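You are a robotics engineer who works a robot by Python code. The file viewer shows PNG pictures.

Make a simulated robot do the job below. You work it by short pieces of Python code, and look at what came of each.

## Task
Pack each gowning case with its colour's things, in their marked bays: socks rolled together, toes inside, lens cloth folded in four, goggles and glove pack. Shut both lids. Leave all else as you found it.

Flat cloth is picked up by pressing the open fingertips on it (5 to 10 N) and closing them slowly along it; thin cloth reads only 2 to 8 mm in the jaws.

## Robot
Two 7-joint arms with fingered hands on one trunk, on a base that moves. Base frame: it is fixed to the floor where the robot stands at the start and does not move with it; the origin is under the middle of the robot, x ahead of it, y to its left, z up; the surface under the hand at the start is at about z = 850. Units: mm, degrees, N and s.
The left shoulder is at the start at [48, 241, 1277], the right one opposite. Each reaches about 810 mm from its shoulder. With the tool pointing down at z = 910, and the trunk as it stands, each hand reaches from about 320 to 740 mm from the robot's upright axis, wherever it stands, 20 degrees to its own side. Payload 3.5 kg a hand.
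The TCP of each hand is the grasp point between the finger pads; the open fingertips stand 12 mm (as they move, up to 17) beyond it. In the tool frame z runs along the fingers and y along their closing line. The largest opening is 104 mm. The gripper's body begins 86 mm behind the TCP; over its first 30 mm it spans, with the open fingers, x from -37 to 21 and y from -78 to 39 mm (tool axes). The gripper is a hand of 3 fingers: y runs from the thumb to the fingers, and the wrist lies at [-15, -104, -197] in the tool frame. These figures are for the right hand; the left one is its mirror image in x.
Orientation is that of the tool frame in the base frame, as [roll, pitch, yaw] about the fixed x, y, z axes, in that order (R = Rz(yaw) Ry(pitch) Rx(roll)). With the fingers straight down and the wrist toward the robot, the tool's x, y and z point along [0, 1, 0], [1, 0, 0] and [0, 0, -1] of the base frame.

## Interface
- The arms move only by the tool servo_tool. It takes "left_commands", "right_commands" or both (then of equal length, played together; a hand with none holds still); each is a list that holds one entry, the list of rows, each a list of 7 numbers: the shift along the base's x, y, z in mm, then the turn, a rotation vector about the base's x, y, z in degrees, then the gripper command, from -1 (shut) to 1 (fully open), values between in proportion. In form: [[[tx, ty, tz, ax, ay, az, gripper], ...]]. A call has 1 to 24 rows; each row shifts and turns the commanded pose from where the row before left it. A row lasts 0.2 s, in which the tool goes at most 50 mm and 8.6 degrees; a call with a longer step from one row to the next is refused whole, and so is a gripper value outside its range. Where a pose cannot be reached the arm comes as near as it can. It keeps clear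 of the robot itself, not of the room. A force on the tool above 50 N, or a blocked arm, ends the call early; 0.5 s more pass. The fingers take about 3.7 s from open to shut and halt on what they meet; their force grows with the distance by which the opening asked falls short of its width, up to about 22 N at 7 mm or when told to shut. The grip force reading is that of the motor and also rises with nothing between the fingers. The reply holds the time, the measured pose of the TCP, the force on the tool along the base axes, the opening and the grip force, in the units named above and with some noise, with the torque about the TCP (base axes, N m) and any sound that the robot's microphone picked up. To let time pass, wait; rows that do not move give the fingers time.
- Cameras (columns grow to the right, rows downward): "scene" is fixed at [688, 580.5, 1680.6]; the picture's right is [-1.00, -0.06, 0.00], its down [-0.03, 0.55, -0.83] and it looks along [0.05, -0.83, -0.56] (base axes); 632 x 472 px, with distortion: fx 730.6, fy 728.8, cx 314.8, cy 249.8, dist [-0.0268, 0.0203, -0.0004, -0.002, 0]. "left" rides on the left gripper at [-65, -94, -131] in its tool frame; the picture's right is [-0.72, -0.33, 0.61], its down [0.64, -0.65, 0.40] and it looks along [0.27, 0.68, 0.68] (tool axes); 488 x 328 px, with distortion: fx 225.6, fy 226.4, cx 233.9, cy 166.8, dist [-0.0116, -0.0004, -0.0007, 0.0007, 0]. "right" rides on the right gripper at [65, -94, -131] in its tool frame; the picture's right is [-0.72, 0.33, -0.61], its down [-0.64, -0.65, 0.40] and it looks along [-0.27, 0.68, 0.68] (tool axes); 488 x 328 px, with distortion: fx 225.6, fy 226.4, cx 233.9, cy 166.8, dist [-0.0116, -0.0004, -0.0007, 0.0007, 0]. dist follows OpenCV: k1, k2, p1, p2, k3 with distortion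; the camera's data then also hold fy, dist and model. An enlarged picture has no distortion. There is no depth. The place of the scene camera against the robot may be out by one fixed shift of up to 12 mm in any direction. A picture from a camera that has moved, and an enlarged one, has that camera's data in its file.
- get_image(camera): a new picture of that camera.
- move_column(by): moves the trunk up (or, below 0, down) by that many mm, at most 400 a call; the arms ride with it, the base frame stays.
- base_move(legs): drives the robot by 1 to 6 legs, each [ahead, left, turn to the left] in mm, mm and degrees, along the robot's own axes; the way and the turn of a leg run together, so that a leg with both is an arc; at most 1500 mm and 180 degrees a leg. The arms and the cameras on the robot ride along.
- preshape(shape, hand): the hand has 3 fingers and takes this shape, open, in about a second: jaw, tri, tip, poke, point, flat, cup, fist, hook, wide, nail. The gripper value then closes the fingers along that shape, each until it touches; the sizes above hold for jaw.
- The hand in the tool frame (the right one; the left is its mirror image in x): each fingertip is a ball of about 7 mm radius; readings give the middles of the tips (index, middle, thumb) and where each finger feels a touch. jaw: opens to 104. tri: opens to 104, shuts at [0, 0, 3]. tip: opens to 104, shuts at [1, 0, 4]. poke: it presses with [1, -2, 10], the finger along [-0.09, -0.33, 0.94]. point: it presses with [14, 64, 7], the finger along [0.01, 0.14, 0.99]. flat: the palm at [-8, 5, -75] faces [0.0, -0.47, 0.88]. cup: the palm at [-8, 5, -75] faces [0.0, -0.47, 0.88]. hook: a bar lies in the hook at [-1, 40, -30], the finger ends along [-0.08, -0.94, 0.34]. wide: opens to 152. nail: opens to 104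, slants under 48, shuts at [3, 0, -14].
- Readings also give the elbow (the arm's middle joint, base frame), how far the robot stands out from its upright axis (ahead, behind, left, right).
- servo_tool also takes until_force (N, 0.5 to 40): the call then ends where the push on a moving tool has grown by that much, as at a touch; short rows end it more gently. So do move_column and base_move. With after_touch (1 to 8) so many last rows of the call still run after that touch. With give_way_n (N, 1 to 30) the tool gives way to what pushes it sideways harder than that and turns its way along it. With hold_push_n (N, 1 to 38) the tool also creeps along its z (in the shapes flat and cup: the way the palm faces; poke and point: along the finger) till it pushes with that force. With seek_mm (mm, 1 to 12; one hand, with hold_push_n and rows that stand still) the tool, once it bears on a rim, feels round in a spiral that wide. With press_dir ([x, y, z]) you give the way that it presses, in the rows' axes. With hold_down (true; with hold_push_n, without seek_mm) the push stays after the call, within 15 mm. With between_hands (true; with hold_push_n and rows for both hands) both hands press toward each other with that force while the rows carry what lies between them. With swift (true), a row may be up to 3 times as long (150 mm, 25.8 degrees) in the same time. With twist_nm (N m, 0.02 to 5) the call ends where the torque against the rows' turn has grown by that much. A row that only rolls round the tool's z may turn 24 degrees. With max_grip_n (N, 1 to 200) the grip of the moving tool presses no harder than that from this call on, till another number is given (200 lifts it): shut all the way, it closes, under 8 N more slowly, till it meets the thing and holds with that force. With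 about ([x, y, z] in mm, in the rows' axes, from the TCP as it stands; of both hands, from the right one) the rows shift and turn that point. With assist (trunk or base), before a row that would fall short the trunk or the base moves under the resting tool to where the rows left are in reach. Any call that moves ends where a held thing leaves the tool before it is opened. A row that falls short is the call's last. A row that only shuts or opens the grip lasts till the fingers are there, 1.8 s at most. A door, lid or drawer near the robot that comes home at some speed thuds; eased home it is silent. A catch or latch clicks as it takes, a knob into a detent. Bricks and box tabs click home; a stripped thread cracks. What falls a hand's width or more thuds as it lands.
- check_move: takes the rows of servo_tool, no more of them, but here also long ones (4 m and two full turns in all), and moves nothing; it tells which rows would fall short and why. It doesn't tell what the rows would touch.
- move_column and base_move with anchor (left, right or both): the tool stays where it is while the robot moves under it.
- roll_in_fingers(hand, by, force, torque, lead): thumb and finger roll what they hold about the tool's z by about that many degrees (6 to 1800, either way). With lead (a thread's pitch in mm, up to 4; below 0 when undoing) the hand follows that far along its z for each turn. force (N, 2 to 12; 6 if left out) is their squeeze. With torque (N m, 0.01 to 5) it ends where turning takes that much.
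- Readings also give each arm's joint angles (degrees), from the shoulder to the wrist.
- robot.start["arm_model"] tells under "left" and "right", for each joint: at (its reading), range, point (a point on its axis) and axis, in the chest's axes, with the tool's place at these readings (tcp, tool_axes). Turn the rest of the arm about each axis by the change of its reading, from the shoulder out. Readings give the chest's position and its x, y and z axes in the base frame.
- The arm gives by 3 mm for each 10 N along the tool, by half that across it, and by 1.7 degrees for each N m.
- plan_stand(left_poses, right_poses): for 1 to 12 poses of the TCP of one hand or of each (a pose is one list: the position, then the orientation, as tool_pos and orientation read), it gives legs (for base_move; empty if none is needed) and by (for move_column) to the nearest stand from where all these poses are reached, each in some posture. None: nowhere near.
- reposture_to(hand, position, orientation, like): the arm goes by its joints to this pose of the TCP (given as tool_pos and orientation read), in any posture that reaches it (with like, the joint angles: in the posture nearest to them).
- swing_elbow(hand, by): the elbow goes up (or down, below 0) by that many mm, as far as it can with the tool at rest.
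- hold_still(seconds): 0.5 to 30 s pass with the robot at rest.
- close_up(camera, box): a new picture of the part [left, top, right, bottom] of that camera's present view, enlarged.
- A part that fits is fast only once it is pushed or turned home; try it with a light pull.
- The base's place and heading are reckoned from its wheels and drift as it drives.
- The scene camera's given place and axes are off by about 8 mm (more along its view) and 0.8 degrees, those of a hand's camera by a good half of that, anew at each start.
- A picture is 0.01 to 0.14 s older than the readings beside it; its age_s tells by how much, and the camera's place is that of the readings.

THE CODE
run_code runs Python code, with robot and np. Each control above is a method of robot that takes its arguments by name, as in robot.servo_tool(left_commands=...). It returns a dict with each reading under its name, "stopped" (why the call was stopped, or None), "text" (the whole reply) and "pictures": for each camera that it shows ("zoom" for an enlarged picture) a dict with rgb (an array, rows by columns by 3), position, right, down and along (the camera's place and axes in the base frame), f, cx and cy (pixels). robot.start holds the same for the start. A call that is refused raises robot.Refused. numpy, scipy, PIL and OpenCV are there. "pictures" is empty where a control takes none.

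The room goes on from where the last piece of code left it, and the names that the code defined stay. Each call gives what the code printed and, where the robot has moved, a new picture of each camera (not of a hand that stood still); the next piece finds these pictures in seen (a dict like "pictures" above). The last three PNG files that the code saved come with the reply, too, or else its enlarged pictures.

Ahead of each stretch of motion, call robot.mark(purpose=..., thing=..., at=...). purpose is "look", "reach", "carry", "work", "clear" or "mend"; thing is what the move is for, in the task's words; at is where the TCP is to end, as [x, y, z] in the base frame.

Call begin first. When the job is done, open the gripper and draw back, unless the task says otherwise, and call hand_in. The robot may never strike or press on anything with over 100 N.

Request:
begin()

```text
The code runs in /workdir/runs/start0.
clock: 0.0
left_tool_pos: [552.0, 131.1, 1212.5]
left_orientation: [-179.9, 0.0, 90.0]
left_force: [0.0, 0.0, 0.0]
left_moment: [0.0, 0.0, 0.0]
left_opening: 103.6
left_grip_force: 0.1
left_shape: jaw
left_fingertips: [[-5.3, 57.7, 2.9], [10.9, 58.9, 4.1], [-0.3, -59.2, 1.3]]
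left_joint angles: [93.8, 29.2, -63.7, 95.7, 58.3, -97.9, 56.7]
left_elbow: [324.0, 365.0, 1287.0]
right_tool_pos: [422.5, -285.2, 1317.8]
right_orientation: [179.9, -0.1, 90.1]
right_force: [0.0, 0.0, 0.0]
right_moment: [0.0, 0.0, 0.0]
right_opening: 103.6
right_grip_force: 0.1
right_shape: jaw
right_fingertips: [[5.8, 58.0, 3.3], [-10.9, 59.8, 3.7], [0.4, -59.5, 1.7]]
right_joint angles: [126.4, 63.0, -78.7, 114.0, -89.3, 97.1, -129.2]
right_elbow: [182.0, -497.0, 1368.0]
trunk travel left (down, up): [-373.0, 381.0]
robot x, y, heading: [-0.1, -0.6, 0.3]
stands out: [630.0, 240.0, 440.0, 560.0]
chest position: [27.6, 0.0, 1278.7]
chest axes: [[0.9971, 0.0, -0.0766], [0.0, 1.0, 0.0], [0.0766, 0.0, 0.9971]]
at 0 s; pictures: scene, right, left
```

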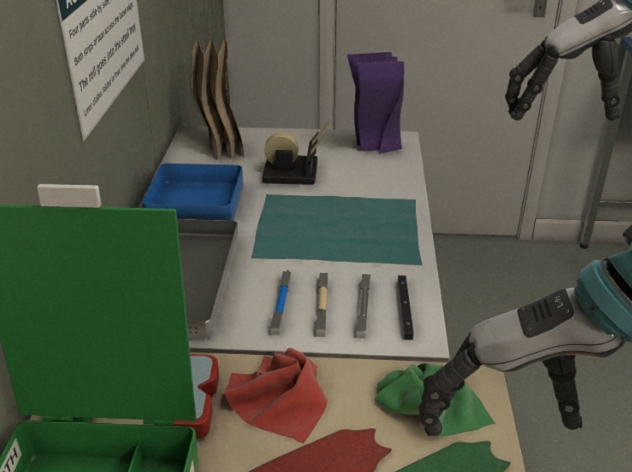

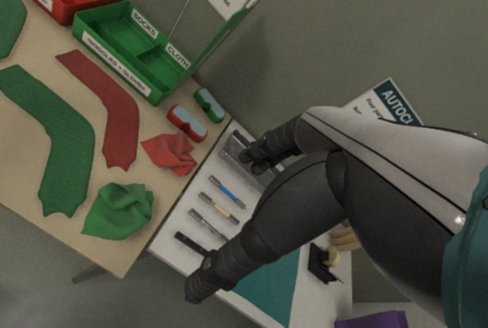

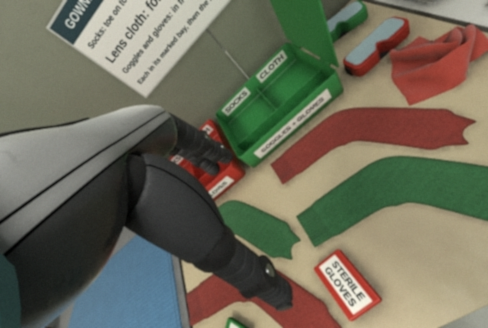

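```python
import json
print(robot.start.keys())
print(robot.start['arm_model'])
for k,v in robot.start['pictures'].items():
    print(k,{a:(b if a!='rgb' else b.shape) for a,b in v.items()})
from PIL import Image
def save(p,name,scale=2):
    im=Image.fromarray(np.asarray(p['rgb']).astype(np.uint8))
    im=im.resize((im.width*scale,im.height*scale),Image.LANCZOS); im.save(name)
z=robot.close_up(camera='left',box=[180,0,488,200])
z2=robot.close_up(camera='right',box=[0,0,260,260])
z3=robot.close_up(camera='left',box=[30,0,230,130])
print({a:(b if a!='rgb' else b.shape) for a,b in z['pictures']['zoom'].items()})
```

```text
dict_keys(['stopped', 'text', 'clock', 'left_tool_pos', 'left_orientation', 'left_force', 'left_moment', 'left_opening', 'left_grip_force', 'left_shape', 'left_fingertips', 'left_joint angles', 'left_elbow', 'right_tool_pos', 'right_orientation', 'right_force', 'right_moment', 'right_opening', 'right_grip_force', 'right_shape', 'right_fingertips', 'right_joint angles', 'right_elbow', 'trunk travel left (down, up)', 'robot x, y, heading', 'stands out', 'chest position', 'chest axes', 'pictures', 'arm_model'])
{'left': {'at': [93.84, 29.17, -63.73, 95.73, 58.32, -97.92, 56.7], 'range': [[-66.0, 170.0], [-23.0, 147.0], [-147.0, 147.0], [2.0, 144.0], [-164.0, 164.0], [-115.0, 115.0], [-172.0, 172.0]], 'point': [[20.0, 173.5, 0.0], [20.0, 240.5, 0.0], [98.8, 284.6, 5.3], [294.4, 365.0, 31.2], [348.8, 303.0, 75.4], [408.9, 146.3, 163.0], [445.2, 146.2, 121.7]], 'axis': [[0.0, -1.0, 0.0], [-0.067, 0.0, 0.9978], [-0.8712, -0.4874, -0.0585], [0.2753, -0.3865, -0.8802], [-0.3173, 0.8278, -0.4627], [-0.6276, -0.5491, -0.5519], [-0.6604, 0.0001, 0.751]], 'slides': [False, False, False, False, False, False, False], 'tcp': [527.9, 131.1, -25.8], 'tool_axes': [[-0.0001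, 1.0, -0.0002], [0.9971, 0.0001, 0.0754], [0.0754, -0.0002, -0.9971]]}, 'right': {'at': [126.45, 63.01, -78.65, 113.96, -89.26, 97.08, -129.22], 'range': [[-66.0, 170.0], [-23.0, 147.0], [-147.0, 147.0], [2.0, 144.0], [-164.0, 164.0], [-115.0, 115.0], [-172.0, 172.0]], 'point': [[20.0, -173.5, 0.0], [20.0, -240.5, 0.0], [53.0, -321.2, 24.4], [146.9, -496.5, 100.8], [197.8, -446.3, 161.1], [271.1, -300.8, 257.6], [307.6, -300.7, 216.4]], 'axis': [[0.0, -1.0, 0.0], [0.5941, 0.0, -0.8044], [0.365, -0.8911, 0.2696], [-0.7235, -0.0893, 0.6845], [0.3872, 0.7684, 0.5095], [-0.5808, 0.6325, -0.5125], [0.6629, 0.002, -0.7487]], 'slides': [False, False, False, False, False, False, False], 'tcp': [390.8, -285.2, 69.2], 'tool_axes': [[-0.0012, 1.0, 0.0017], [0.9969, 0.001, 0.0788], [0.0788, 0.0017, -0.9969]]}}
scene {'position': array([ 688. ,  580.5, 1680.6]), 'right': array([-0.9983, -0.0589,  0.    ]), 'down': array([-0.0327,  0.5544, -0.8316]), 'along': array([ 0.049 , -0.8302, -0.5553]), 'f': 730.6, 'cx': 314.8, 'cy': 249.8, 'fy': 728.8, 'dist': array([-0.0268,  0.0203, -0.0004, -0.002 ,  0.    ]), 'model': 'radial', 'age_s': 0.039, 'rgb': (472, 632, 3)}
right {'position': array([ 328.6, -220.6, 1448.9]), 'right': array([ 0.3259, -0.72  ,  0.6127]), 'down': array([-0.6507, -0.641 , -0.4071]), 'along': array([ 0.6858, -0.266 , -0.6773]), 'f': 225.6, 'cx': 233.9, 'cy': 166.8, 'fy': 226.4, 'dist': array([-0.0116, -0.0004, -0.0007,  0.0007,  0.    ]), 'model': 'radial', 'age_s': 0.047, 'rgb': (328, 488, 3)}
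left {'position': array([ 457.7,   66.7, 1343.9]), 'right': array([-0.3263, -0.7194, -0.6132]), 'down': array([-0.6536,  0.6404, -0.4035]), 'along': array([ 0.683 ,  0.2691, -0.6791]), 'f': 225.6, 'cx': 233.9, 'cy': 166.8, 'fy': 226.4, 'dist': array([-0.0116, -0.0004, -0.0007,  0.0007,  0.    ]), 'model': 'radial', 'age_s': 0.047, 'rgb': (328, 488, 3)}
{'position': array([ 457.7,   66.7, 1343.9]), 'right': array([-0.3263, -0.7194, -0.6132]), 'down': array([-0.6536,  0.6404, -0.4035]), 'along': array([ 0.683 ,  0.2691, -0.6791]), 'f': 351.2, 'cx': 84.6, 'cy': 269.2, 'age_s': 0.047, 'rgb': (327, 488, 3)}
at 0 s; pictures: 002_zoom.png, 003_zoom.png, 004_zoom.png
```

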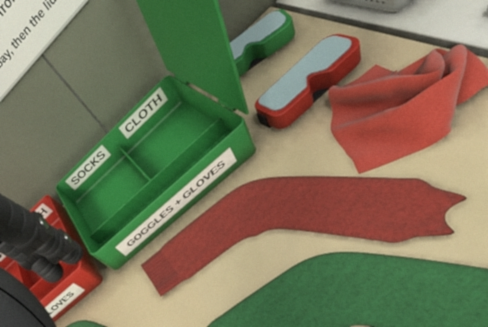

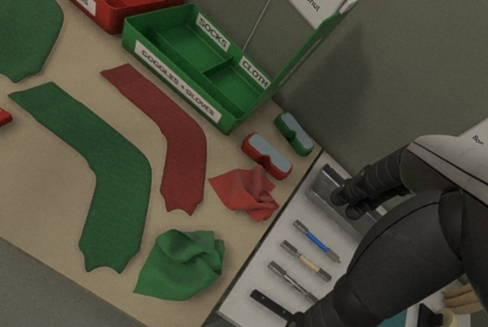

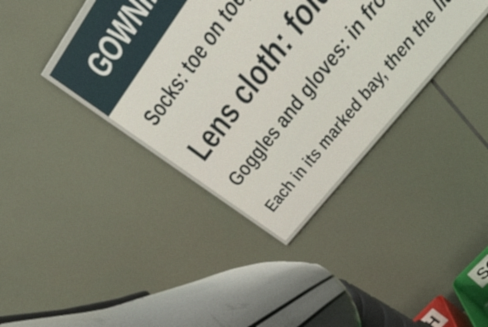

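```python
import cv2
from scipy.spatial.transform import Rotation as Rot
def proj(p,P):
    P=np.asarray(P,float); d=P-np.asarray(p['position'])
    x=d@np.asarray(p['right']); y=d@np.asarray(p['down']); z=d@np.asarray(p['along'])
    zz=np.where(z>1,z,np.nan)
    a=x/zz;b=y/zz
    if 'dist' in p and p['dist'] is not None:
        k1,k2,p1,p2,k3=p['dist']; r2=a*a+b*b
        s=1+k1*r2+k2*r2**2+k3*r2**3
        a,b=a*s+2*p1*a*b+p2*(r2+2*a*a), b*s+p1*(r2+2*b*b)+2*p2*a*b
        bad=r2>4
        a=np.where(bad,np.nan,a)
    return np.stack([p['f']*a+p['cx'],p.get('fy',p['f'])*b+p['cy']],-1)
def ray(p,u,v):
    a=(u-p['cx'])/p['f']; b=(v-p['cy'])/p.get('fy',p['f'])
    if 'dist' in p and p['dist'] is not None:
        K=np.array([[p['f'],0,p['cx']],[0,p.get('fy',p['f']),p['cy']],[0,0,1]],float)
        a,b=cv2.undistortPoints(np.array([[[u,v]]],float),K,np.asarray(p['dist'],float))[0,0]
    d=a*np.asarray(p['right'])+b*np.asarray(p['down'])+np.asarray(p['along'])
    return np.asarray(p['position'],float), d/np.linalg.norm(d)
def hit(p,u,v,z=850):
    o,d=ray(p,u,v); return o+d*(z-o[2])/d[2]
def tri(obs):
    A=np.zeros((3,3));b=np.zeros(3)
    for p,u,v in obs:
        o,d=ray(p,u,v); M=np.eye(3)-np.outer(d,d); A+=M;b+=M@o
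    X=np.linalg.solve(A,b)
    res=[np.linalg.norm(np.cross(X-ray(p,u,v)[0],ray(p,u,v)[1])) for p,u,v in obs]
    return X,res
def ortho(p,xr=(300,1100),yr=(-400,800),z=850,s=1.0,grid=100,name=None):
    # picture: up = +x, left = +y
    xs=np.arange(xr[1],xr[0],-1/s); ys=np.arange(yr[1],yr[0],-1/s)
    Y,X=np.meshgrid(ys,xs)
    uv=proj(p,np.stack([X,Y,np.full_like(X,z)],-1))
    uv=np.nan_to_num(uv,nan=-100).astype(np.float32)
    im=cv2.remap(np.asarray(p['rgb']).astype(np.uint8),uv[...,0],uv[...,1],cv2.INTER_CUBIC)
    raw=im.copy()
    if grid:
        ov=im.copy()
        for x in np.arange(np.ceil(xr[0]/grid)*grid,xr[1]+1,grid):
            r=int(round((xr[1]-x)*s)); cv2.line(ov,(0,r),(im.shape[1],r),(255,255,0),1)
        for y in np.arange(np.ceil(yr[0]/grid)*grid,yr[1]+1,grid):
            c=int(round((yr[1]-y)*s)); cv2.line(ov,(c,0),(c,im.shape[0]),(255,255,0),1)
        im=cv2.addWeighted(ov,0.35,im,0.65,0)
        for x in np.arange(np.ceil(xr[0]/grid)*grid,xr[1]+1,grid):
            r=int(round((xr[1]-x)*s)); cv2.putText(im,str(int(x)),(2,r-2),0,0.4,(255,255,255),1,cv2.LINE_AA)
        for y in np.arange(np.ceil(yr[0]/grid)*grid,yr[1]+1,grid):
            c=int(round((yr[1]-y)*s)); cv2.putText(im,str(int(y)),(c+2,12),0,0.4,(255,255,255),1,cv2.LINE_AA)
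    if name: Image.fromarray(im).save(name)
    return im if name is None else None
S0=robot.start['pictures']
ortho(S0['left'],name='a.png'); ortho(S0['right'],name='b.png'); ortho(S0['scene'],name='c.png')
```

```text
at 0 s; pictures: a.png, b.png, c.png
```

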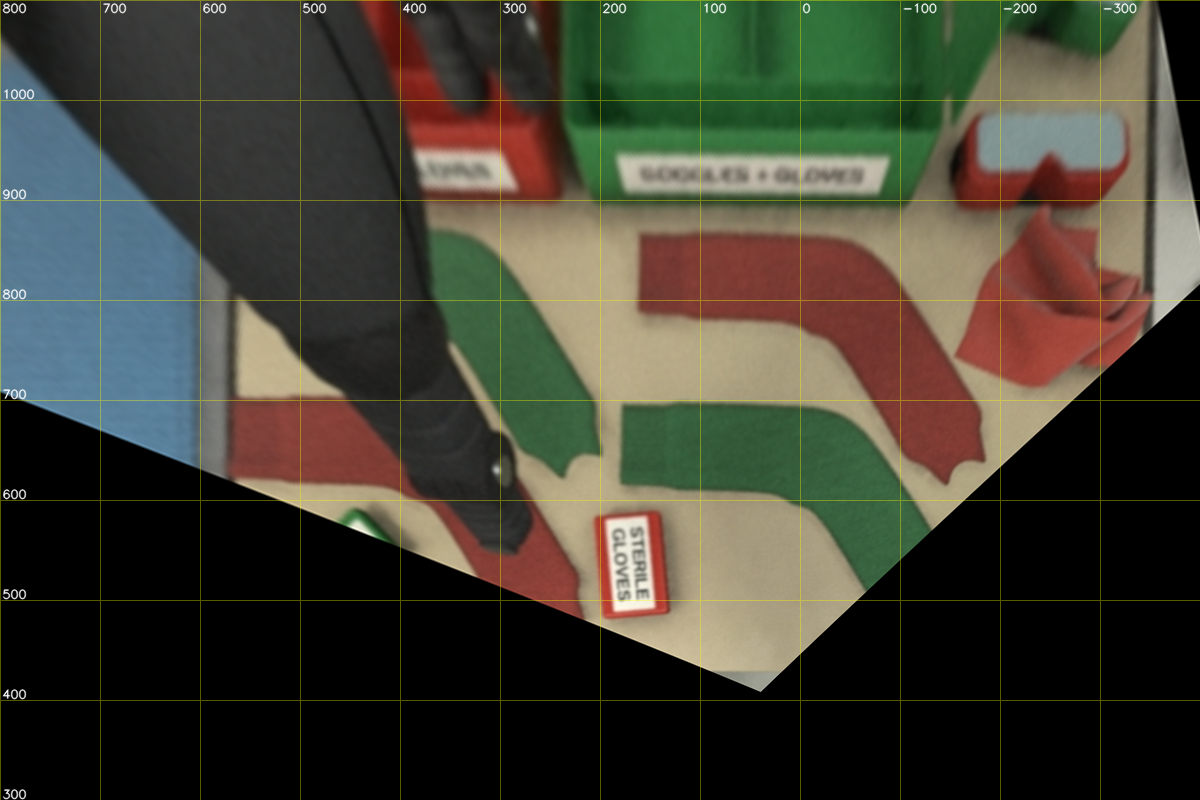

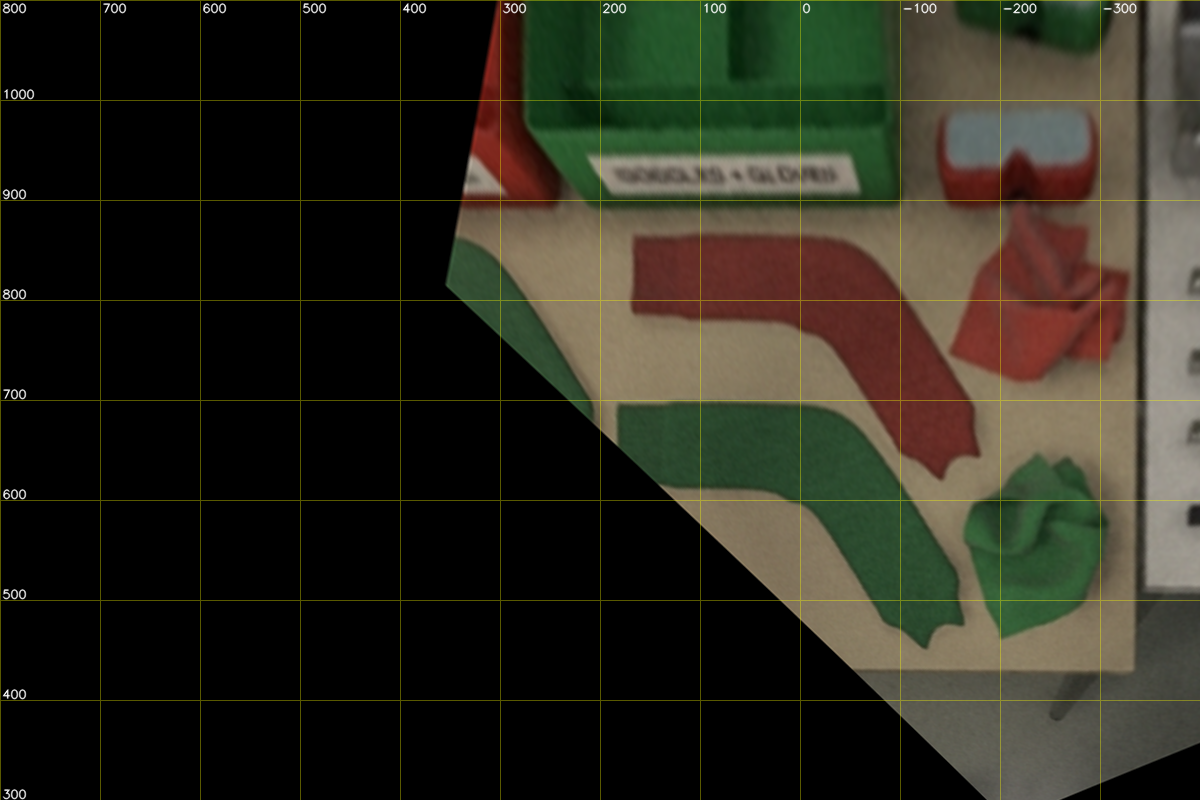

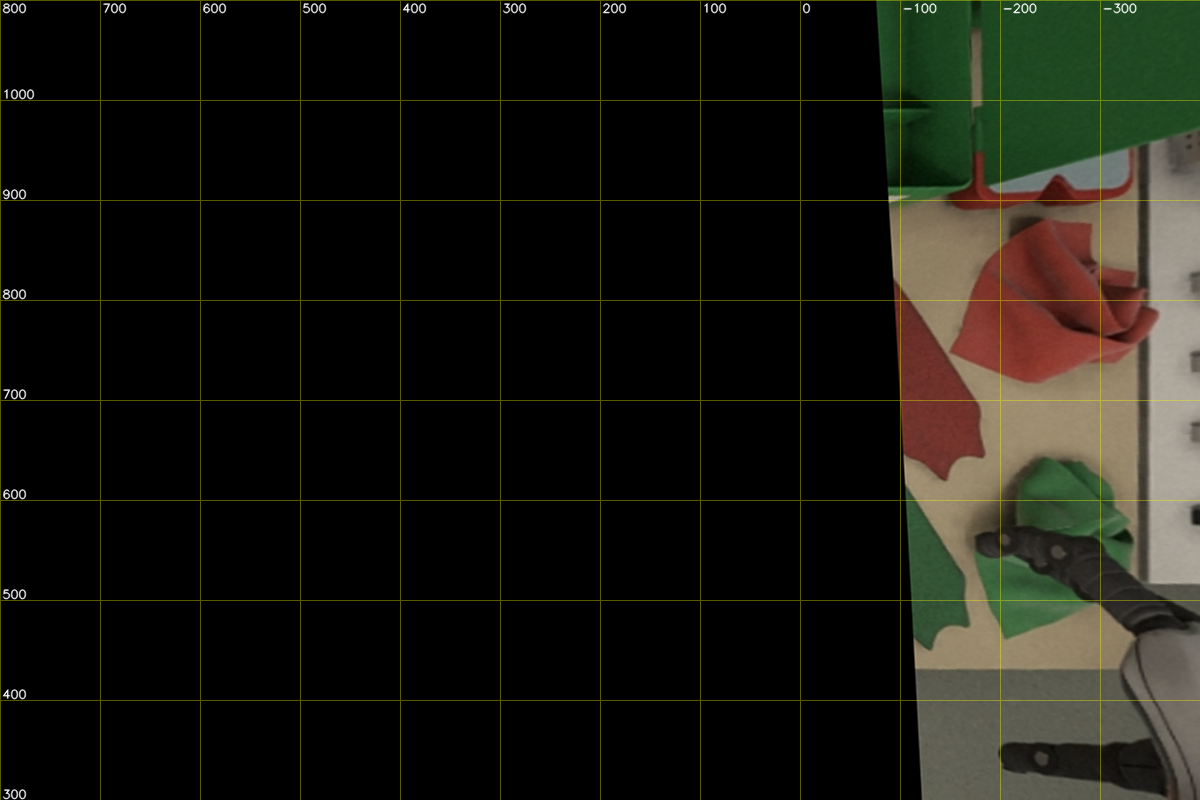

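```python
import time
SIZE={'left':(488,328),'right':(488,328),'scene':(632,472)}
def tiles(cam,n=3,box=None):
    W,H=SIZE[cam]
    l,t,r,b=box or (0,0,W,H)
    out=[]
    w=(r-l)/n;h=(b-t)/n
    for i in range(n):
        for j in range(n):
            bx=[max(0,l+i*w-4),max(0,t+j*h-3),min(W,l+(i+1)*w+4),min(H,t+(j+1)*h+3)]
            out.append(robot.close_up(camera=cam,box=[int(round(v)) for v in bx])['pictures']['zoom'])
    return out
def drawgrid(im,xr,yr,s,grid):
    ov=im.copy()
    for x in np.arange(np.ceil(xr[0]/grid)*grid,xr[1]+1,grid):
        r=int(round((xr[1]-x)*s)); cv2.line(ov,(0,r),(im.shape[1],r),(255,255,0),1)
    for y in np.arange(np.ceil(yr[0]/grid)*grid,yr[1]+1,grid):
        c=int(round((yr[1]-y)*s)); cv2.line(ov,(c,0),(c,im.shape[0]),(255,255,0),1)
    im=cv2.addWeighted(ov,0.3,im,0.7,0)
    for x in np.arange(np.ceil(xr[0]/grid)*grid,xr[1]+1,grid):
        r=int(round((xr[1]-x)*s)); cv2.putText(im,str(int(x)),(2,r-2),0,0.4,(255,255,255),1,cv2.LINE_AA)
    for y in np.arange(np.ceil(yr[0]/grid)*grid,yr[1]+1,grid):
        c=int(round((yr[1]-y)*s)); cv2.putText(im,str(int(y)),(c+2,12),0,0.4,(255,255,255),1,cv2.LINE_AA)
    return im
def render(ts,P):
    out=np.zeros(P.shape[:2]+(3,),np.uint8); best=np.full(P.shape[:2],-1e9)
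    for p in ts:
        uv=np.nan_to_num(proj(p,P),nan=-100).astype(np.float32)
        h,w=p['rgb'].shape[:2]
        m=np.minimum(np.minimum(uv[...,0],w-1-uv[...,0]),np.minimum(uv[...,1],h-1-uv[...,1]))
        im=cv2.remap(np.asarray(p['rgb']).astype(np.uint8),uv[...,0],uv[...,1],cv2.INTER_LINEAR)
        k=(m>0)&(m>best); out[k]=im[k]; best[k]=m[k]
    return out
def omap(ts,xr=(400,1150),yr=(-400,650),z=850,s=1.0,grid=100,name=None,gain=1.0):
    if isinstance(ts,dict): ts=[ts]
    xs=np.arange(xr[1],xr[0],-1/s); ys=np.arange(yr[1],yr[0],-1/s)
    Y,X=np.meshgrid(ys,xs)
    im=render(ts,np.stack([X,Y,np.full_like(X,z)],-1))
    im=np.clip(im*gain,0,255).astype(np.uint8)
    if grid: im=drawgrid(im,xr,yr,s,grid)
    if name: Image.fromarray(im).save(name); return None
    return im
def vcam(pos,target,f=900,W=1000,H=750,up=(0,0,1)):
    a=np.asarray(target,float)-np.asarray(pos,float); a/=np.linalg.norm(a)
    r=np.cross(a,up); r/=np.linalg.norm(r); d=np.cross(a,r)
    return dict(position=np.asarray(pos,float),right=r,down=d,along=a,f=f,cx=W/2,cy=H/2,W=W,H=H)
def vview(ts,target,f=900,W=1000,H=750,name=None,gain=1.0,up=(0,0,1)):
    if isinstance(ts,dict): ts=[ts]
    c=vcam(ts[0]['position'],target,f,W,H,up)
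    U,V=np.meshgrid(np.arange(W),np.arange(H))
    P=c['position']+1000*(((U-c['cx'])/f)[...,None]*c['right']+((V-c['cy'])/f)[...,None]*c['down']+c['along'])
    im=np.clip(render(ts,P)*gain,0,255).astype(np.uint8); c['rgb']=im
    if name: Image.fromarray(im).save(name)
    return c
t0=time.time()
TL0=tiles('left',4); TR0=tiles('right',4); TS0=tiles('scene',3)
print(time.time()-t0)
vL=vview(TL0,[1000,100,900],f=900,W=1300,H=900,name='a.png')
vR=vview(TR0,[900,-50,880],f=1100,W=1300,H=1000,name='b.png',gain=1.4)
vS=vview(TS0,[750,-200,880],f=2000,W=1400,H=800,name='c.png',gain=1.1)
```

```text
11.857375383377075
at 0 s; pictures: a.png, b.png, c.png
```

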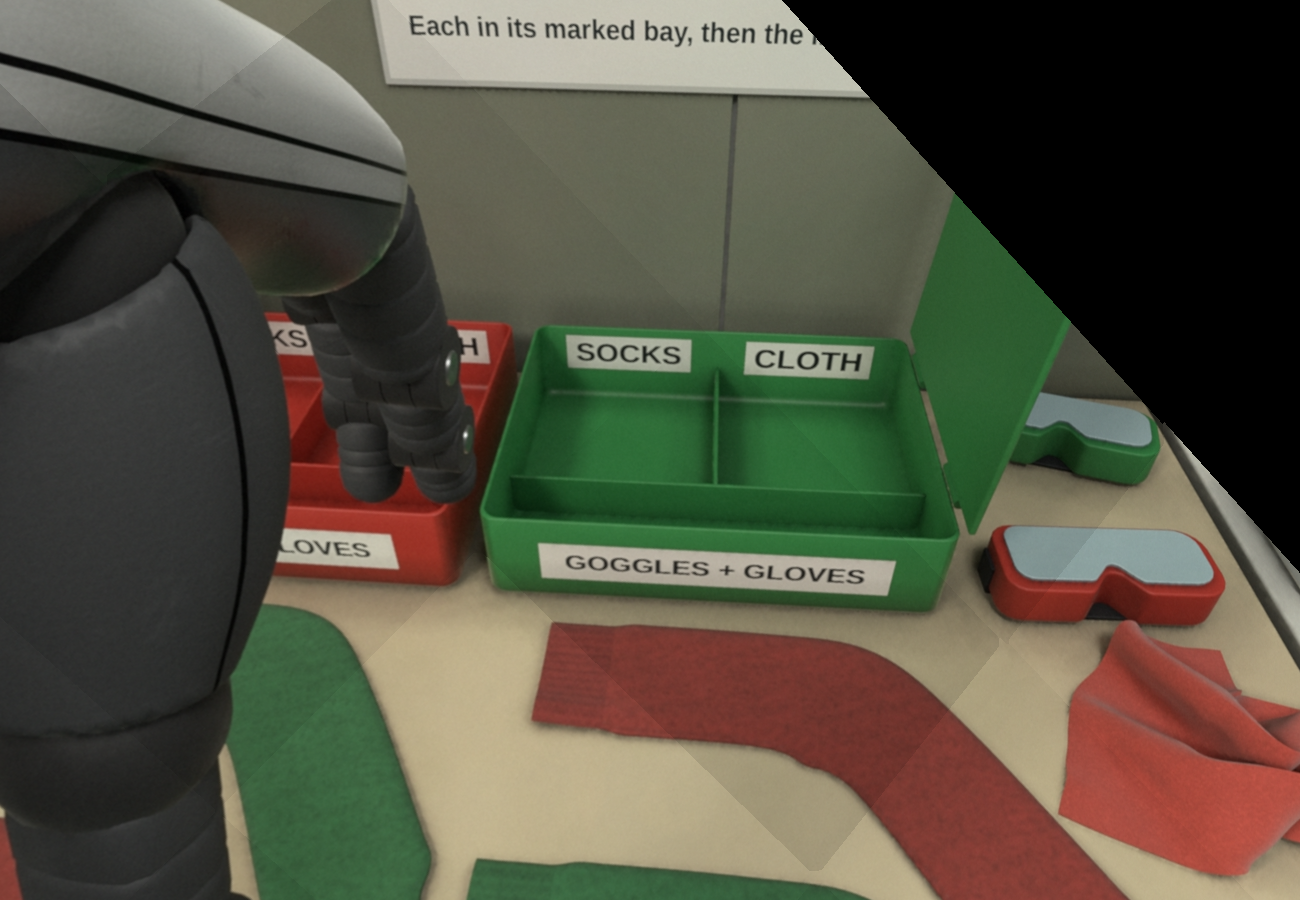

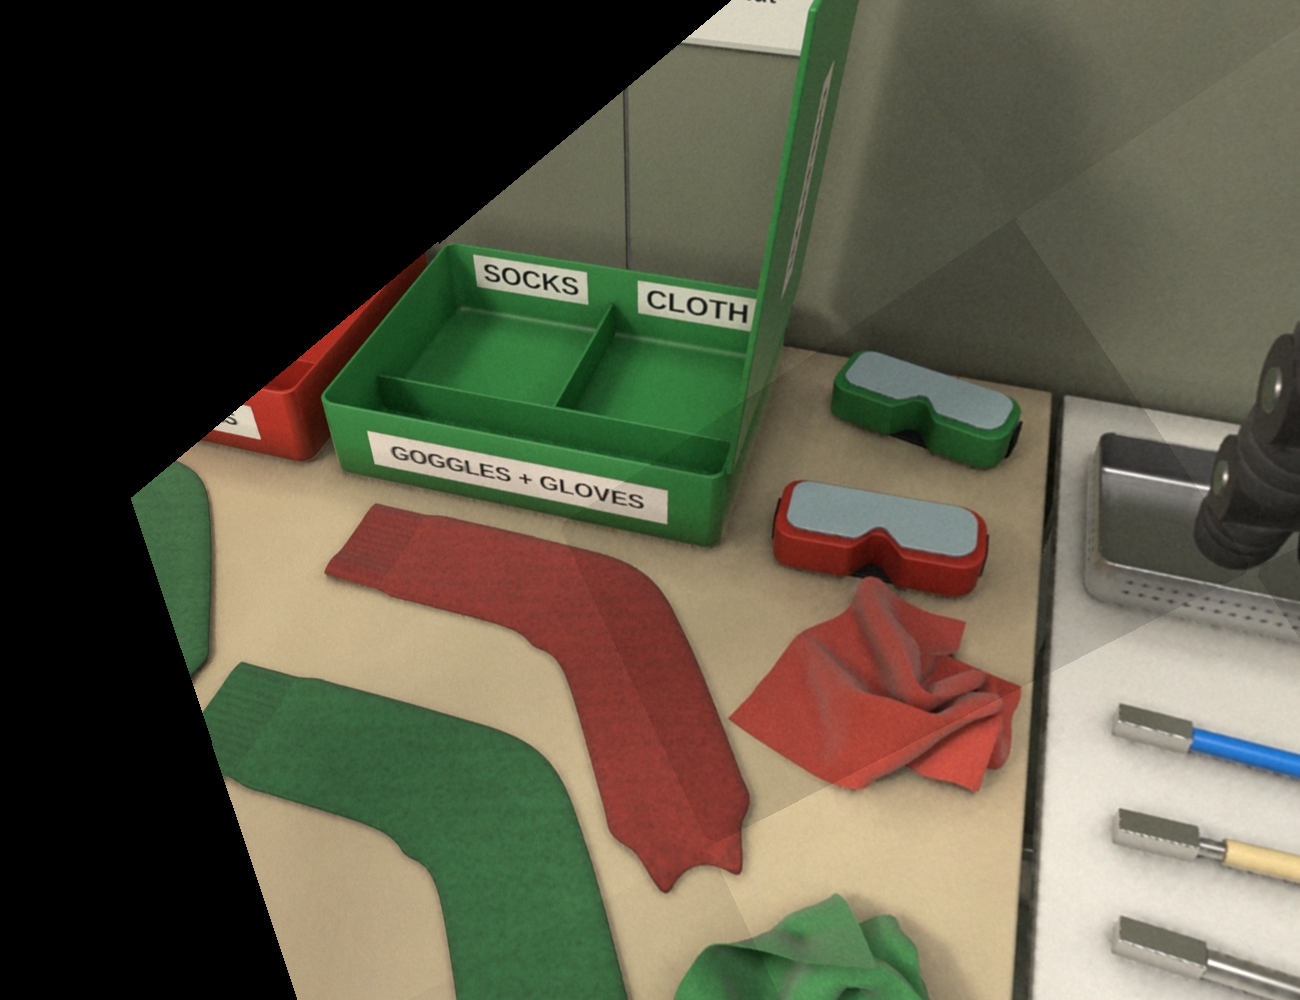

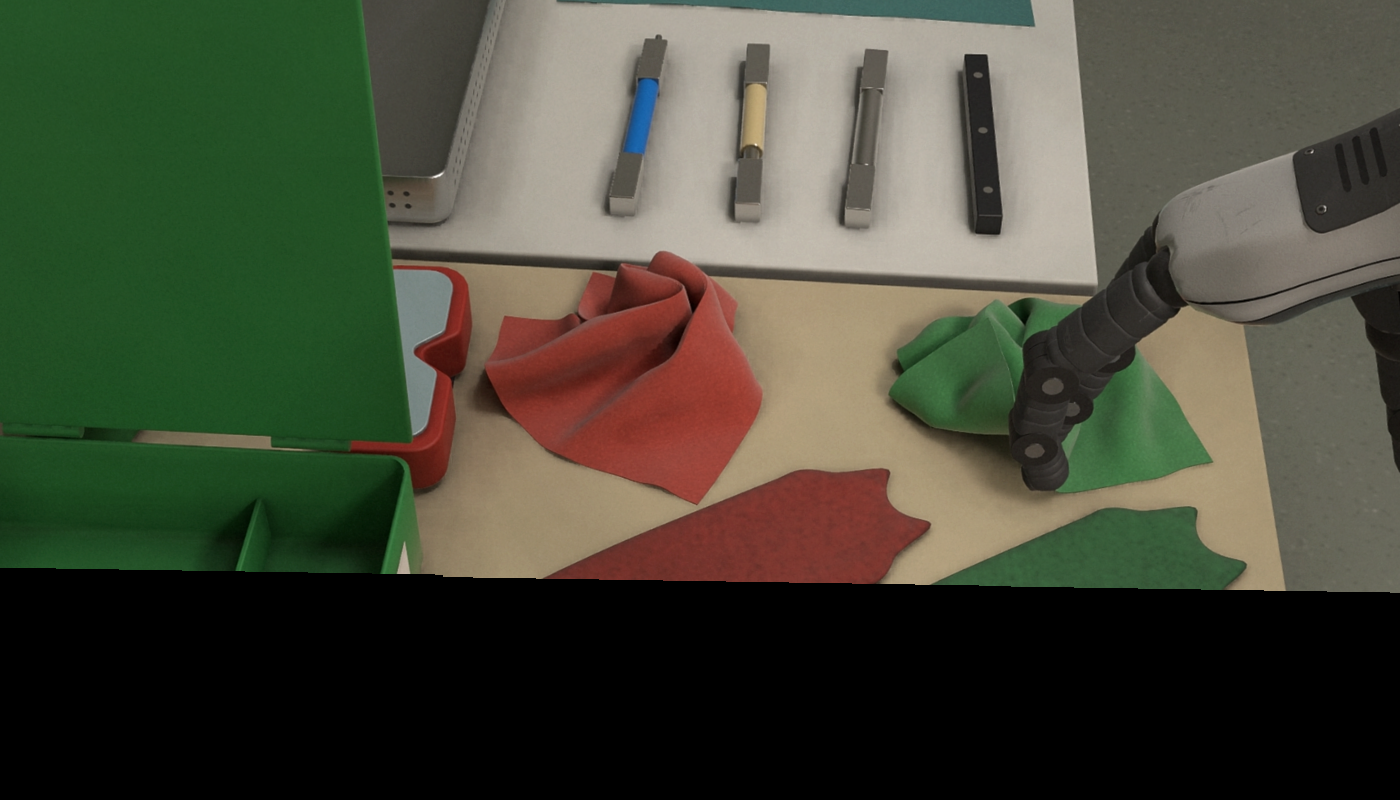

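```python
np.set_printoptions(precision=1,suppress=True)
pts={'FL':((484,512),(326,398)),'FR':((955,538),(728,477)),'BL':((543,326),(447,246)),
'divL':((514,477),(380,376)),'divR':((922,494),(728,442)),'midB':((717,369),(613,305)),'midF':((716,484),(558,405)),
'FLbot':((494,586),(343,470)),'FRbot':((932,609),(716,544)),
'redgog_nose':((1113,567),(878,528)),'redgog_lensBL':((1007,528),(795,482)),'greengog_nose':((1060,423),(922,396)),
'cuffB':((552,623),(375,504)),'cuffF':((532,720),(326,574)),'clothcorner':((1060,812),(730,718)),'floorBL':((548,392),(462,309))}
for k,(a,b) in pts.items():
    X,r=tri([(vL,*a),(vR,*b)]); print(k,X,np.round(r,1))
X,r=tri([(vS,697,503),(vR,730,718),(vL,1060,812)]);print(X,r)
omap(TL0,xr=(400,1150),yr=(-350,650),s=1.3,name='a.png',grid=50)
omap(TR0,xr=(400,1150),yr=(-400,400),s=1.5,name='b.png',grid=50,gain=1.4)
c=vview(TL0,[1150,200,1150],f=700,W=1000,H=600,name='c.png')
```

```text
FL [892.8 205.7 926.4] [1.4 1.4]
FR [ 894.8 -109.   922.2] [0.9 0.9]
BL [1098.2  195.5  945.1] [3.2 3.2]
divL [961.9 200.4 898.1] [1.3 1.3]
divR [945.2 -97.6 912.9] [0.9 0.9]
midB [1114.2   48.2  899.3] [1.3 1.3]
midF [970.4  48.2 894. ] [0.3 0.3]
FLbot [893.5 207.5 851.5] [1.7 1.7]
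FRbot [ 887.  -104.7  860.2] [1.1 1.1]
redgog_nose [ 894.9 -217.9  901.7] [1.2 1.2]
redgog_lensBL [ 922.3 -153.4  906. ] [0. 0.]
greengog_nose [1058.5 -230.6  898.5] [1. 1.]
cuffB [856.5 158.9 859.5] [0.7 0.7]
cuffF [781.  160.5 857.3] [0.3 0.3]
clothcorner [ 739.9 -151.   858.8] [1.1 1.1]
floorBL [1118.9  200.5  863.7] [2. 2.]
[ 746.4 -151.9  849.4] [np.float64(1.8881049152942573), np.float64(2.19141376176488), np.float64(3.631634010603664)]
at 0 s; pictures: a.png, b.png, c.png
```

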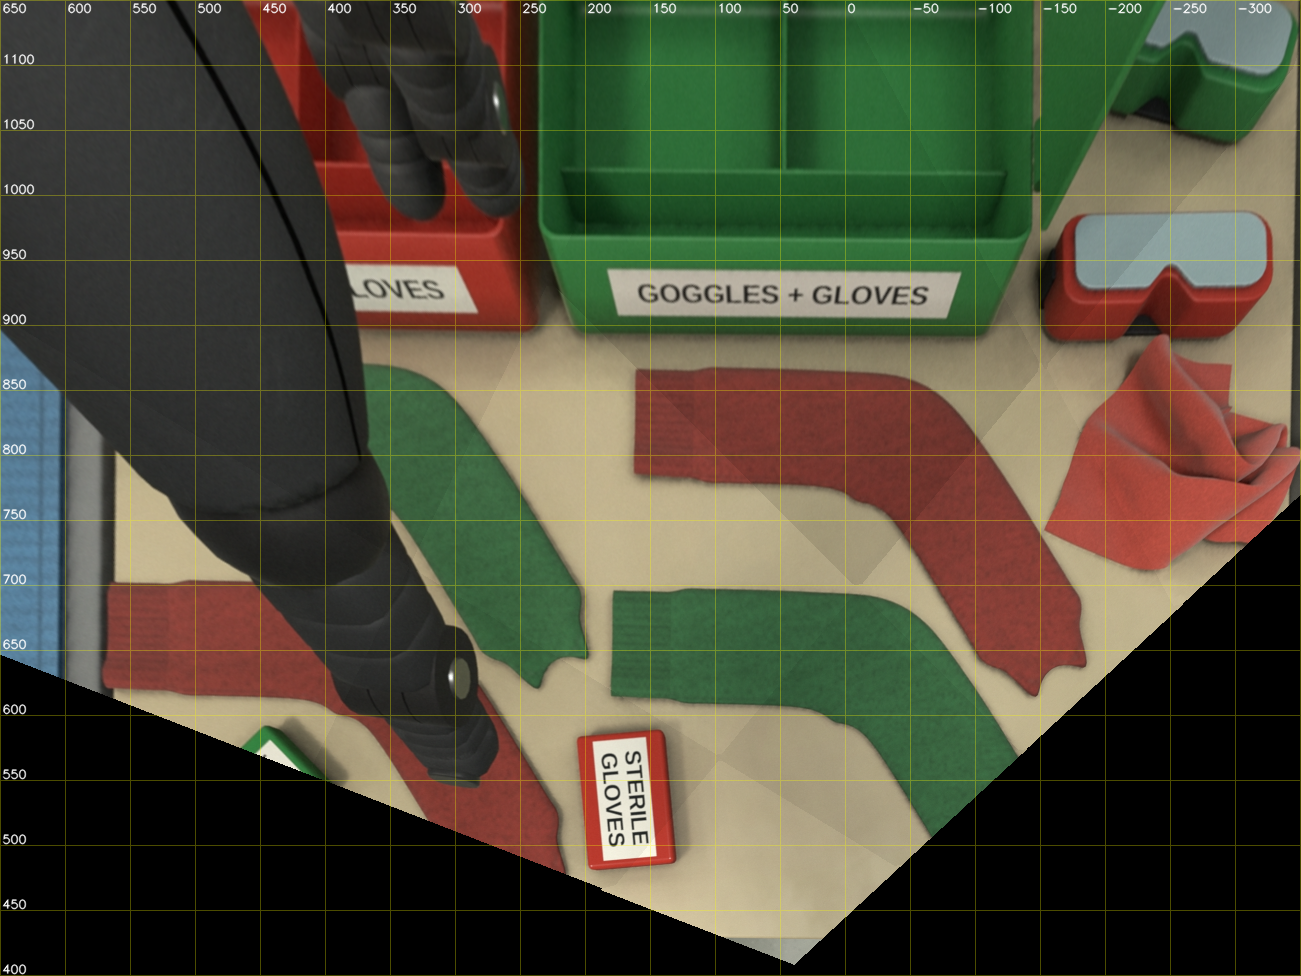

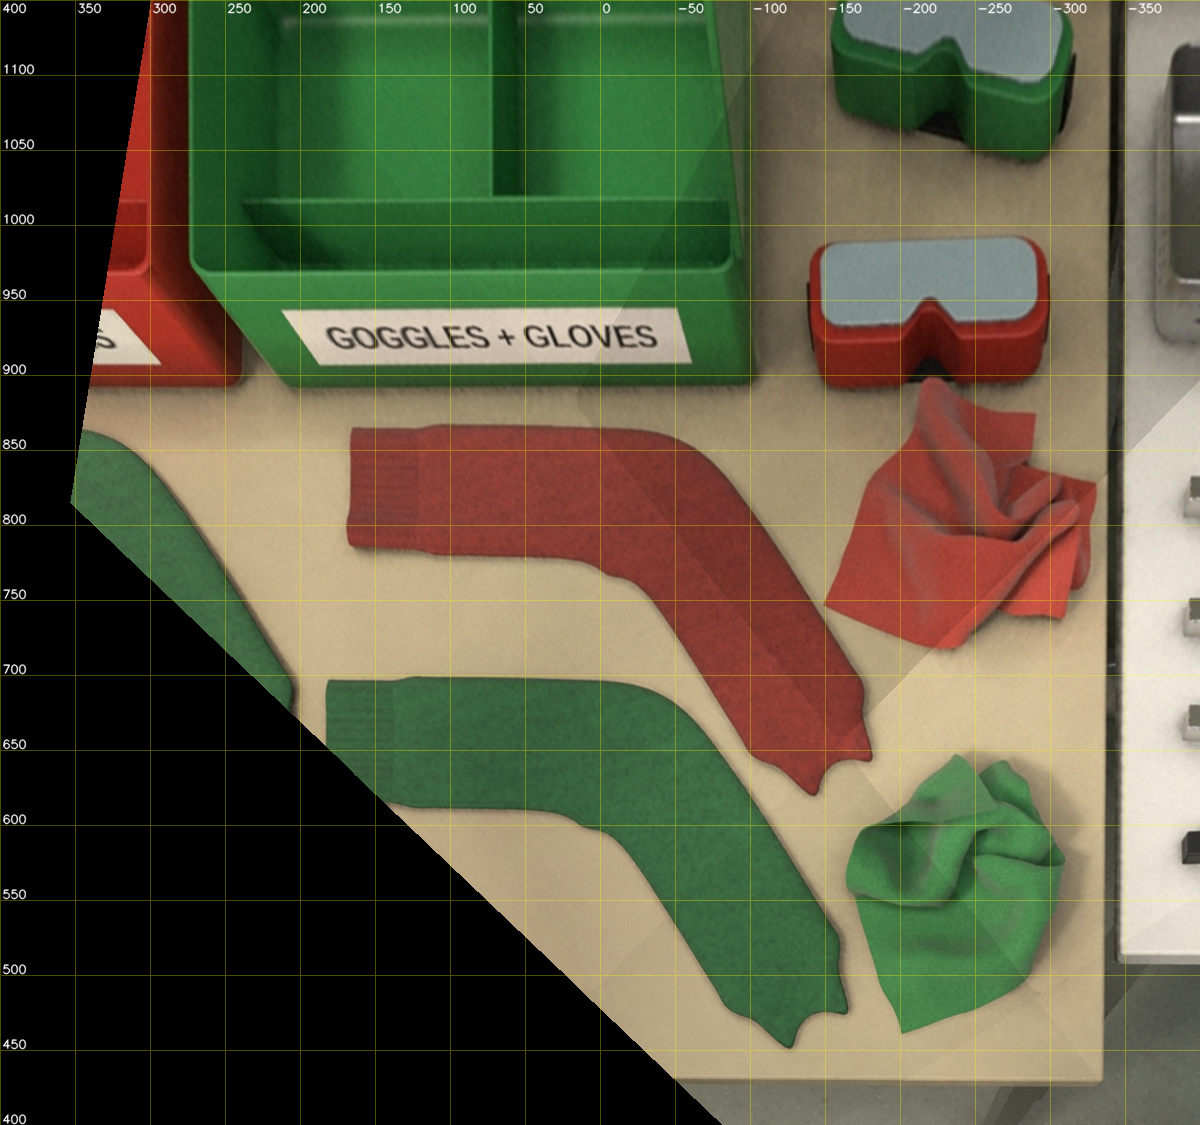

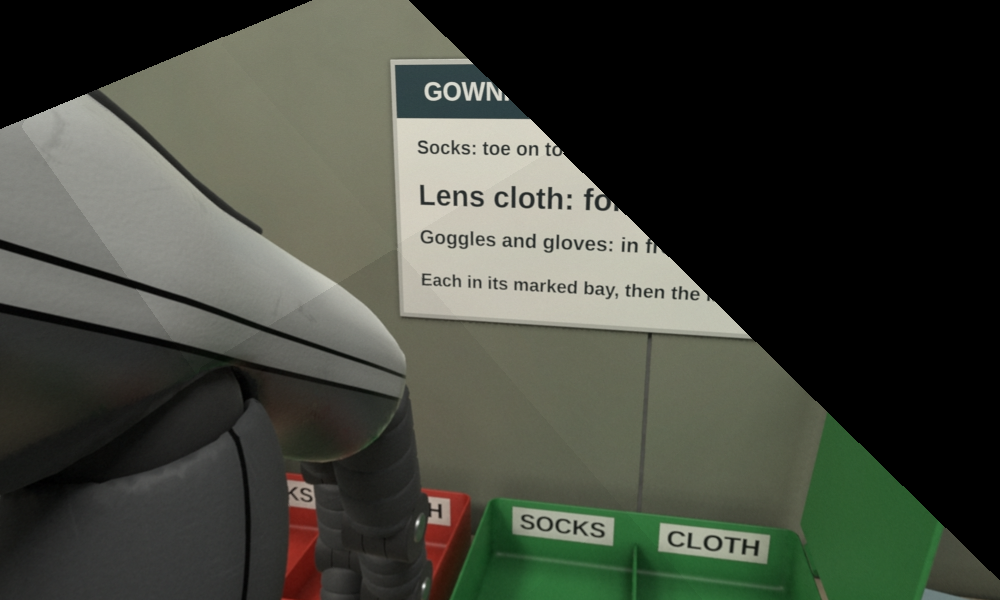

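```python
def Rm(rpy): return Rot.from_euler('xyz',rpy,degrees=True)
def rpy(R): return R.as_euler('xyz',degrees=True)
R0=Rm([180,0,90])
def ori(yaw=0,tilt=0,side=0):
    # yaw about base z from the default; tilt>0: fingers point away from the wrist (towards tool +y); side about tool y
    return Rot.from_euler('z',yaw,degrees=True)*Rot.from_euler('y',-tilt,degrees=True)*Rot.from_euler('x',side,degrees=True)*R0
def pose(p,R): return [float(v) for v in list(p)+list(rpy(R))]
print(ori(0,30).as_matrix())
for name,kw in {
 'Lback':dict(left_poses=[pose([1050,120,880],ori(0,0))]),
 'Lback20':dict(left_poses=[pose([1050,120,880],ori(0,20))]),
 'Lback35':dict(left_poses=[pose([1050,120,880],ori(0,35))]),
 'Lsock':dict(left_poses=[pose([830,530,860],ori(0,0))],right_poses=[pose([660,230,860],ori(0,0))]),
 'Lsock2':dict(left_poses=[pose([830,530,860],ori(0,0)),pose([655,160,860],ori(0,0))],right_poses=[pose([660,230,860],ori(0,0)),pose([480,-130,860],ori(0,0))]),
 'near':dict(left_poses=[pose([480,100,860],ori(0,0)),pose([830,100,860],ori(0,0))]),
}.items():
    r=robot.plan_stand(**kw); print(name,r['text'] if r else None)
```

```text
[[ 0.   0.9  0.5]
 [ 1.  -0.   0. ]
 [ 0.   0.5 -0.9]]
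Lback legs: [[300.0, 0.0, 0.0], [0.0, 0.0, -30.0]]
by: -100.0
Lback20 legs: [[300.0, -75.0, 0.0], [0.0, 0.0, -15.0]]
by: -100.0
Lback35 legs: [[300.0, -75.0, 0.0], [0.0, 0.0, -15.0]]
by: -100.0
Lsock legs: [[300.0, 150.0, 0.0]]
by: 0.0
Lsock2 legs: [[300.0, 225.0, 0.0]]
by: 0.0
near legs: [[150.0, 0.0, 0.0], [0.0, 0.0, -30.0]]
by: 0.0
at 0 s; pictures: scene
```

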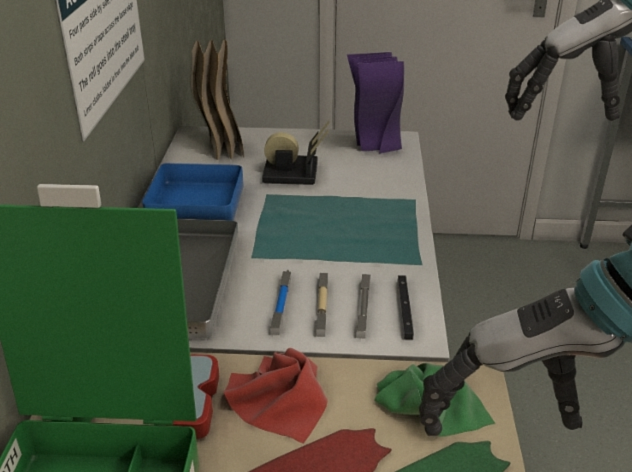

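```python
from scipy.optimize import least_squares
from scipy.spatial.transform import Slerp
AM=robot.start['arm_model']
def fk(h,q):
    m=AM[h]; T=np.eye(4); pts=[]
    for i in range(7):
        ax=np.array(m['axis'][i]); ax=ax/np.linalg.norm(ax); p=np.array(m['point'][i])
        pts.append(T[:3,:3]@p+T[:3,3])
        R=Rot.from_rotvec(ax*np.radians(q[i]-m['at'][i])).as_matrix()
        A=np.eye(4);A[:3,:3]=R;A[:3,3]=p-R@p; T=T@A
    return T[:3,:3]@np.array(m['tcp'])+T[:3,3], T[:3,:3]@np.array(m['tool_axes']).T, np.array(pts)
ST=dict(robot.start)
def upd(r):
    for k,v in r.items():
        if k!='pictures': ST[k]=v
    return r
def chest(): return np.array(ST['chest position'],float), np.array(ST['chest axes'],float).T
def ik(h,p,R,ch=None,q0=None,tries=1):
    cp,cR=ch or chest(); pt=cR.T@(np.array(p,float)-cp); Rt=cR.T@R.as_matrix()
    rg=np.array(AM[h]['range']); q0=np.array(q0 if q0 is not None else ST[h+'_joint angles'],float)
    best=None
    for t in range(tries):
        qs=np.clip(q0,rg[:,0]+3.1,rg[:,1]-3.1) if t==0 else np.random.uniform(rg[:,0]+5,rg[:,1]-5)
        def f(q):
            a,b,_=fk(h,q); return np.r_[a-pt,Rot.from_matrix(b@Rt.T).as_rotvec()*200,(q-qs)*0.02]
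        s=least_squares(f,qs,bounds=(rg[:,0]+3,rg[:,1]-3),max_nfev=60)
        e=np.linalg.norm(s.fun[:6])
        if best is None or e<best[0]-0.5: best=(e,s.x,cp+cR@fk(h,s.x)[2][3])
        if e<1: break
    return best
def cur(h): return np.array(ST[h+'_tool_pos'],float), Rm(ST[h+'_orientation'])
GR={'left':1.0,'right':1.0}
def gval(mm): return float(np.clip(mm/52.0-1,-1,1))
def plan(h,wps):
    p,R=cur(h); P=[p];RR=[R];G=[GR[h]]
    for w in wps:
        P.append(np.array(w[0],float) if w[0] is not None else P[-1]); RR.append(w[1] if len(w)>1 and w[1] is not None else RR[-1]); G.append(gval(w[2]) if len(w)>2 and w[2] is not None else G[-1])
    return np.array(P),RR,np.array(G)
def mkrows(L=None,R=None,v=40,w=7.5,smooth=0.0,nmin=2):
    pl={h:plan(h,x) for h,x in (('left',L),('right',R)) if x}
    n=len(next(iter(pl.values()))[0])-1
    T=np.zeros(n)
    for h,(P,RR,G) in pl.items():
        assert len(P)-1==n
        for i in range(n):
            T[i]=max(T[i],np.linalg.norm(P[i+1]-P[i])/v,np.degrees((RR[i+1]*RR[i].inv()).magnitude())/w,1e-3)
    ts=np.r_[0,np.cumsum(T)]
    N=max(nmin,int(np.ceil(ts[-1]+1.0)))
    sp=np.ones(N)
    if N>=3: sp[0]=sp[-1]=0.5
    s=np.r_[0,np.cumsum(sp)]/sp.sum()*ts[-1]
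    out={}
    for h,(P,RR,G) in pl.items():
        def at(t): return np.stack([np.interp(t,ts,P[:,k]) for k in range(3)],-1)
        pp=at(s)
        if smooth>0:
            for i in range(1,N):
                d=min(smooth,s[i],ts[-1]-s[i]); pp[i]=at(np.linspace(s[i]-d,s[i]+d,9)).mean(0)
        rr=Slerp(ts,Rot.concatenate(RR))(np.clip(s,0,ts[-1])); gg=np.interp(s,ts,G)
        # the grip is sent early, as the fingers are slow
        rows=[list(map(float,np.r_[pp[i+1]-pp[i],np.degrees((rr[i+1]*rr[i].inv()).as_rotvec()),gg[i+1]])) for i in range(N)]
        out[h]=rows
    return out
def brief(r):
    s='t=%.1f stop=%s'%(r.get('clock',-1),r.get('stopped'))
    for h in ('left','right'):
        if h+'_tool_pos' in r: s+='\n  %s p=%s o=%s F=%s open=%s gf=%s q=%s'%(h[0].upper(),r[h+'_tool_pos'],r[h+'_orientation'],r[h+'_force'],r[h+'_opening'],r[h+'_grip_force'],[int(a) for a in r[h+'_joint angles']])
    extra=[l for l in r['text'].split('\n') if not any(l.startswith(k) for k in ('clock','left_tool','right_tool','left_ori','right_ori','left_force:','right_force:','left_mom','right_mom','left_open','right_open','left_grip_f','right_grip_f','left_shape','right_shape','left_fingertips','right_fingertips','left_joint','right_joint','left_elbow','right_elbow','trunk travel','chest axes','stands out'))]
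    print(s,'|',' | '.join(extra))
def send(rows,show=True,**kw):
    N=len(next(iter(rows.values()))); k=int(np.ceil(N/24)); m=int(np.ceil(N/k))
    for i in range(0,N,m):
        a={h+'_commands':[rw[i:i+m]] for h,rw in rows.items()}
        r=upd(robot.servo_tool(**a,**kw))
        for h,rw in rows.items(): GR[h]=rw[i:i+m][-1][6]
        if r['stopped']: break
    if show: brief(r)
    return r
def chk(rows):
    N=len(next(iter(rows.values())))
    if N>24:
        # merge rows pairwise
        k=int(np.ceil(N/24)); new={}
        for h,rw in rows.items():
            new[h]=[]
            for i in range(0,N,k):
                g=np.array(rw[i:i+k]); R=Rot.identity()
                for x in g: R=Rot.from_rotvec(np.radians(x[3:6]))*R
                new[h].append(list(map(float,np.r_[g[:,:3].sum(0),np.degrees(R.as_rotvec()),g[-1,6]])))
        rows=new
    r=robot.check_move(**{h+'_commands':[rw] for h,rw in rows.items()}); print('check:',r['text']); return r
def mv(L=None,R=None,v=40,w=7.5,smooth=0.8,nmin=2,show=True,**kw): return send(mkrows(L,R,v,w,smooth,nmin),show=show,**kw)
print(ik('left',cur('left')[0],cur('left')[1]))
rows=mkrows(L=[([560,200,1120],ori(-90),45)],R=[([440,-170,1120],ori(33),45)])
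chk(rows)
for dx,dz in ((100,-100),(150,-100)):
    cp,cR=chest(); ch=(cp+[dx,0,dz],cR)
    print(ik('left',[655,150,862],ori(-90),ch),ik('right',[500,-125,862],ori(33),ch))
```

```text
(np.float64(1.5754861574811138e-05), array([ 93.8,  29.1, -63.7,  95.7,  58.3, -97.9,  56.7]), array([ 323.6,  364.9, 1287.2]))
check: every row is in reach
left fingertips at the last pose, as now bent (base frame): [[554.0, 142.0, 1117.0], [571.0, 141.0, 1116.0], [560.0, 259.0, 1118.0]]
right fingertips at the last pose, as now bent (base frame): [[485.0, -133.0, 1117.0], [495.0, -147.0, 1116.0], [390.0, -202.0, 1118.0]]
(np.float64(0.03425513690214109), array([ 64. ,  23.2, -49.3,  57.7,  86.3, -81.5, -68.5]), array([ 403.6,  339.5, 1049. ])) (np.float64(0.018486520666266947), array([  78.2,   51.6,  -98.2,  129.3, -142.7,   57.8, -121.1]), array([ 347.9, -459.1, 1114.9]))
(np.float64(0.025280816518986345), array([ 58.1,  32.5, -51.2,  78. ,  88. , -78.3, -58.4]), array([ 423. ,  383.4, 1033.9])) (np.float64(0.02200027406420648), array([  76. ,   54. , -100.3,  139.3, -149.9,   63.4, -114.6]), array([ 386. , -467.8, 1109.2]))
at 0 s; pictures: scene
```

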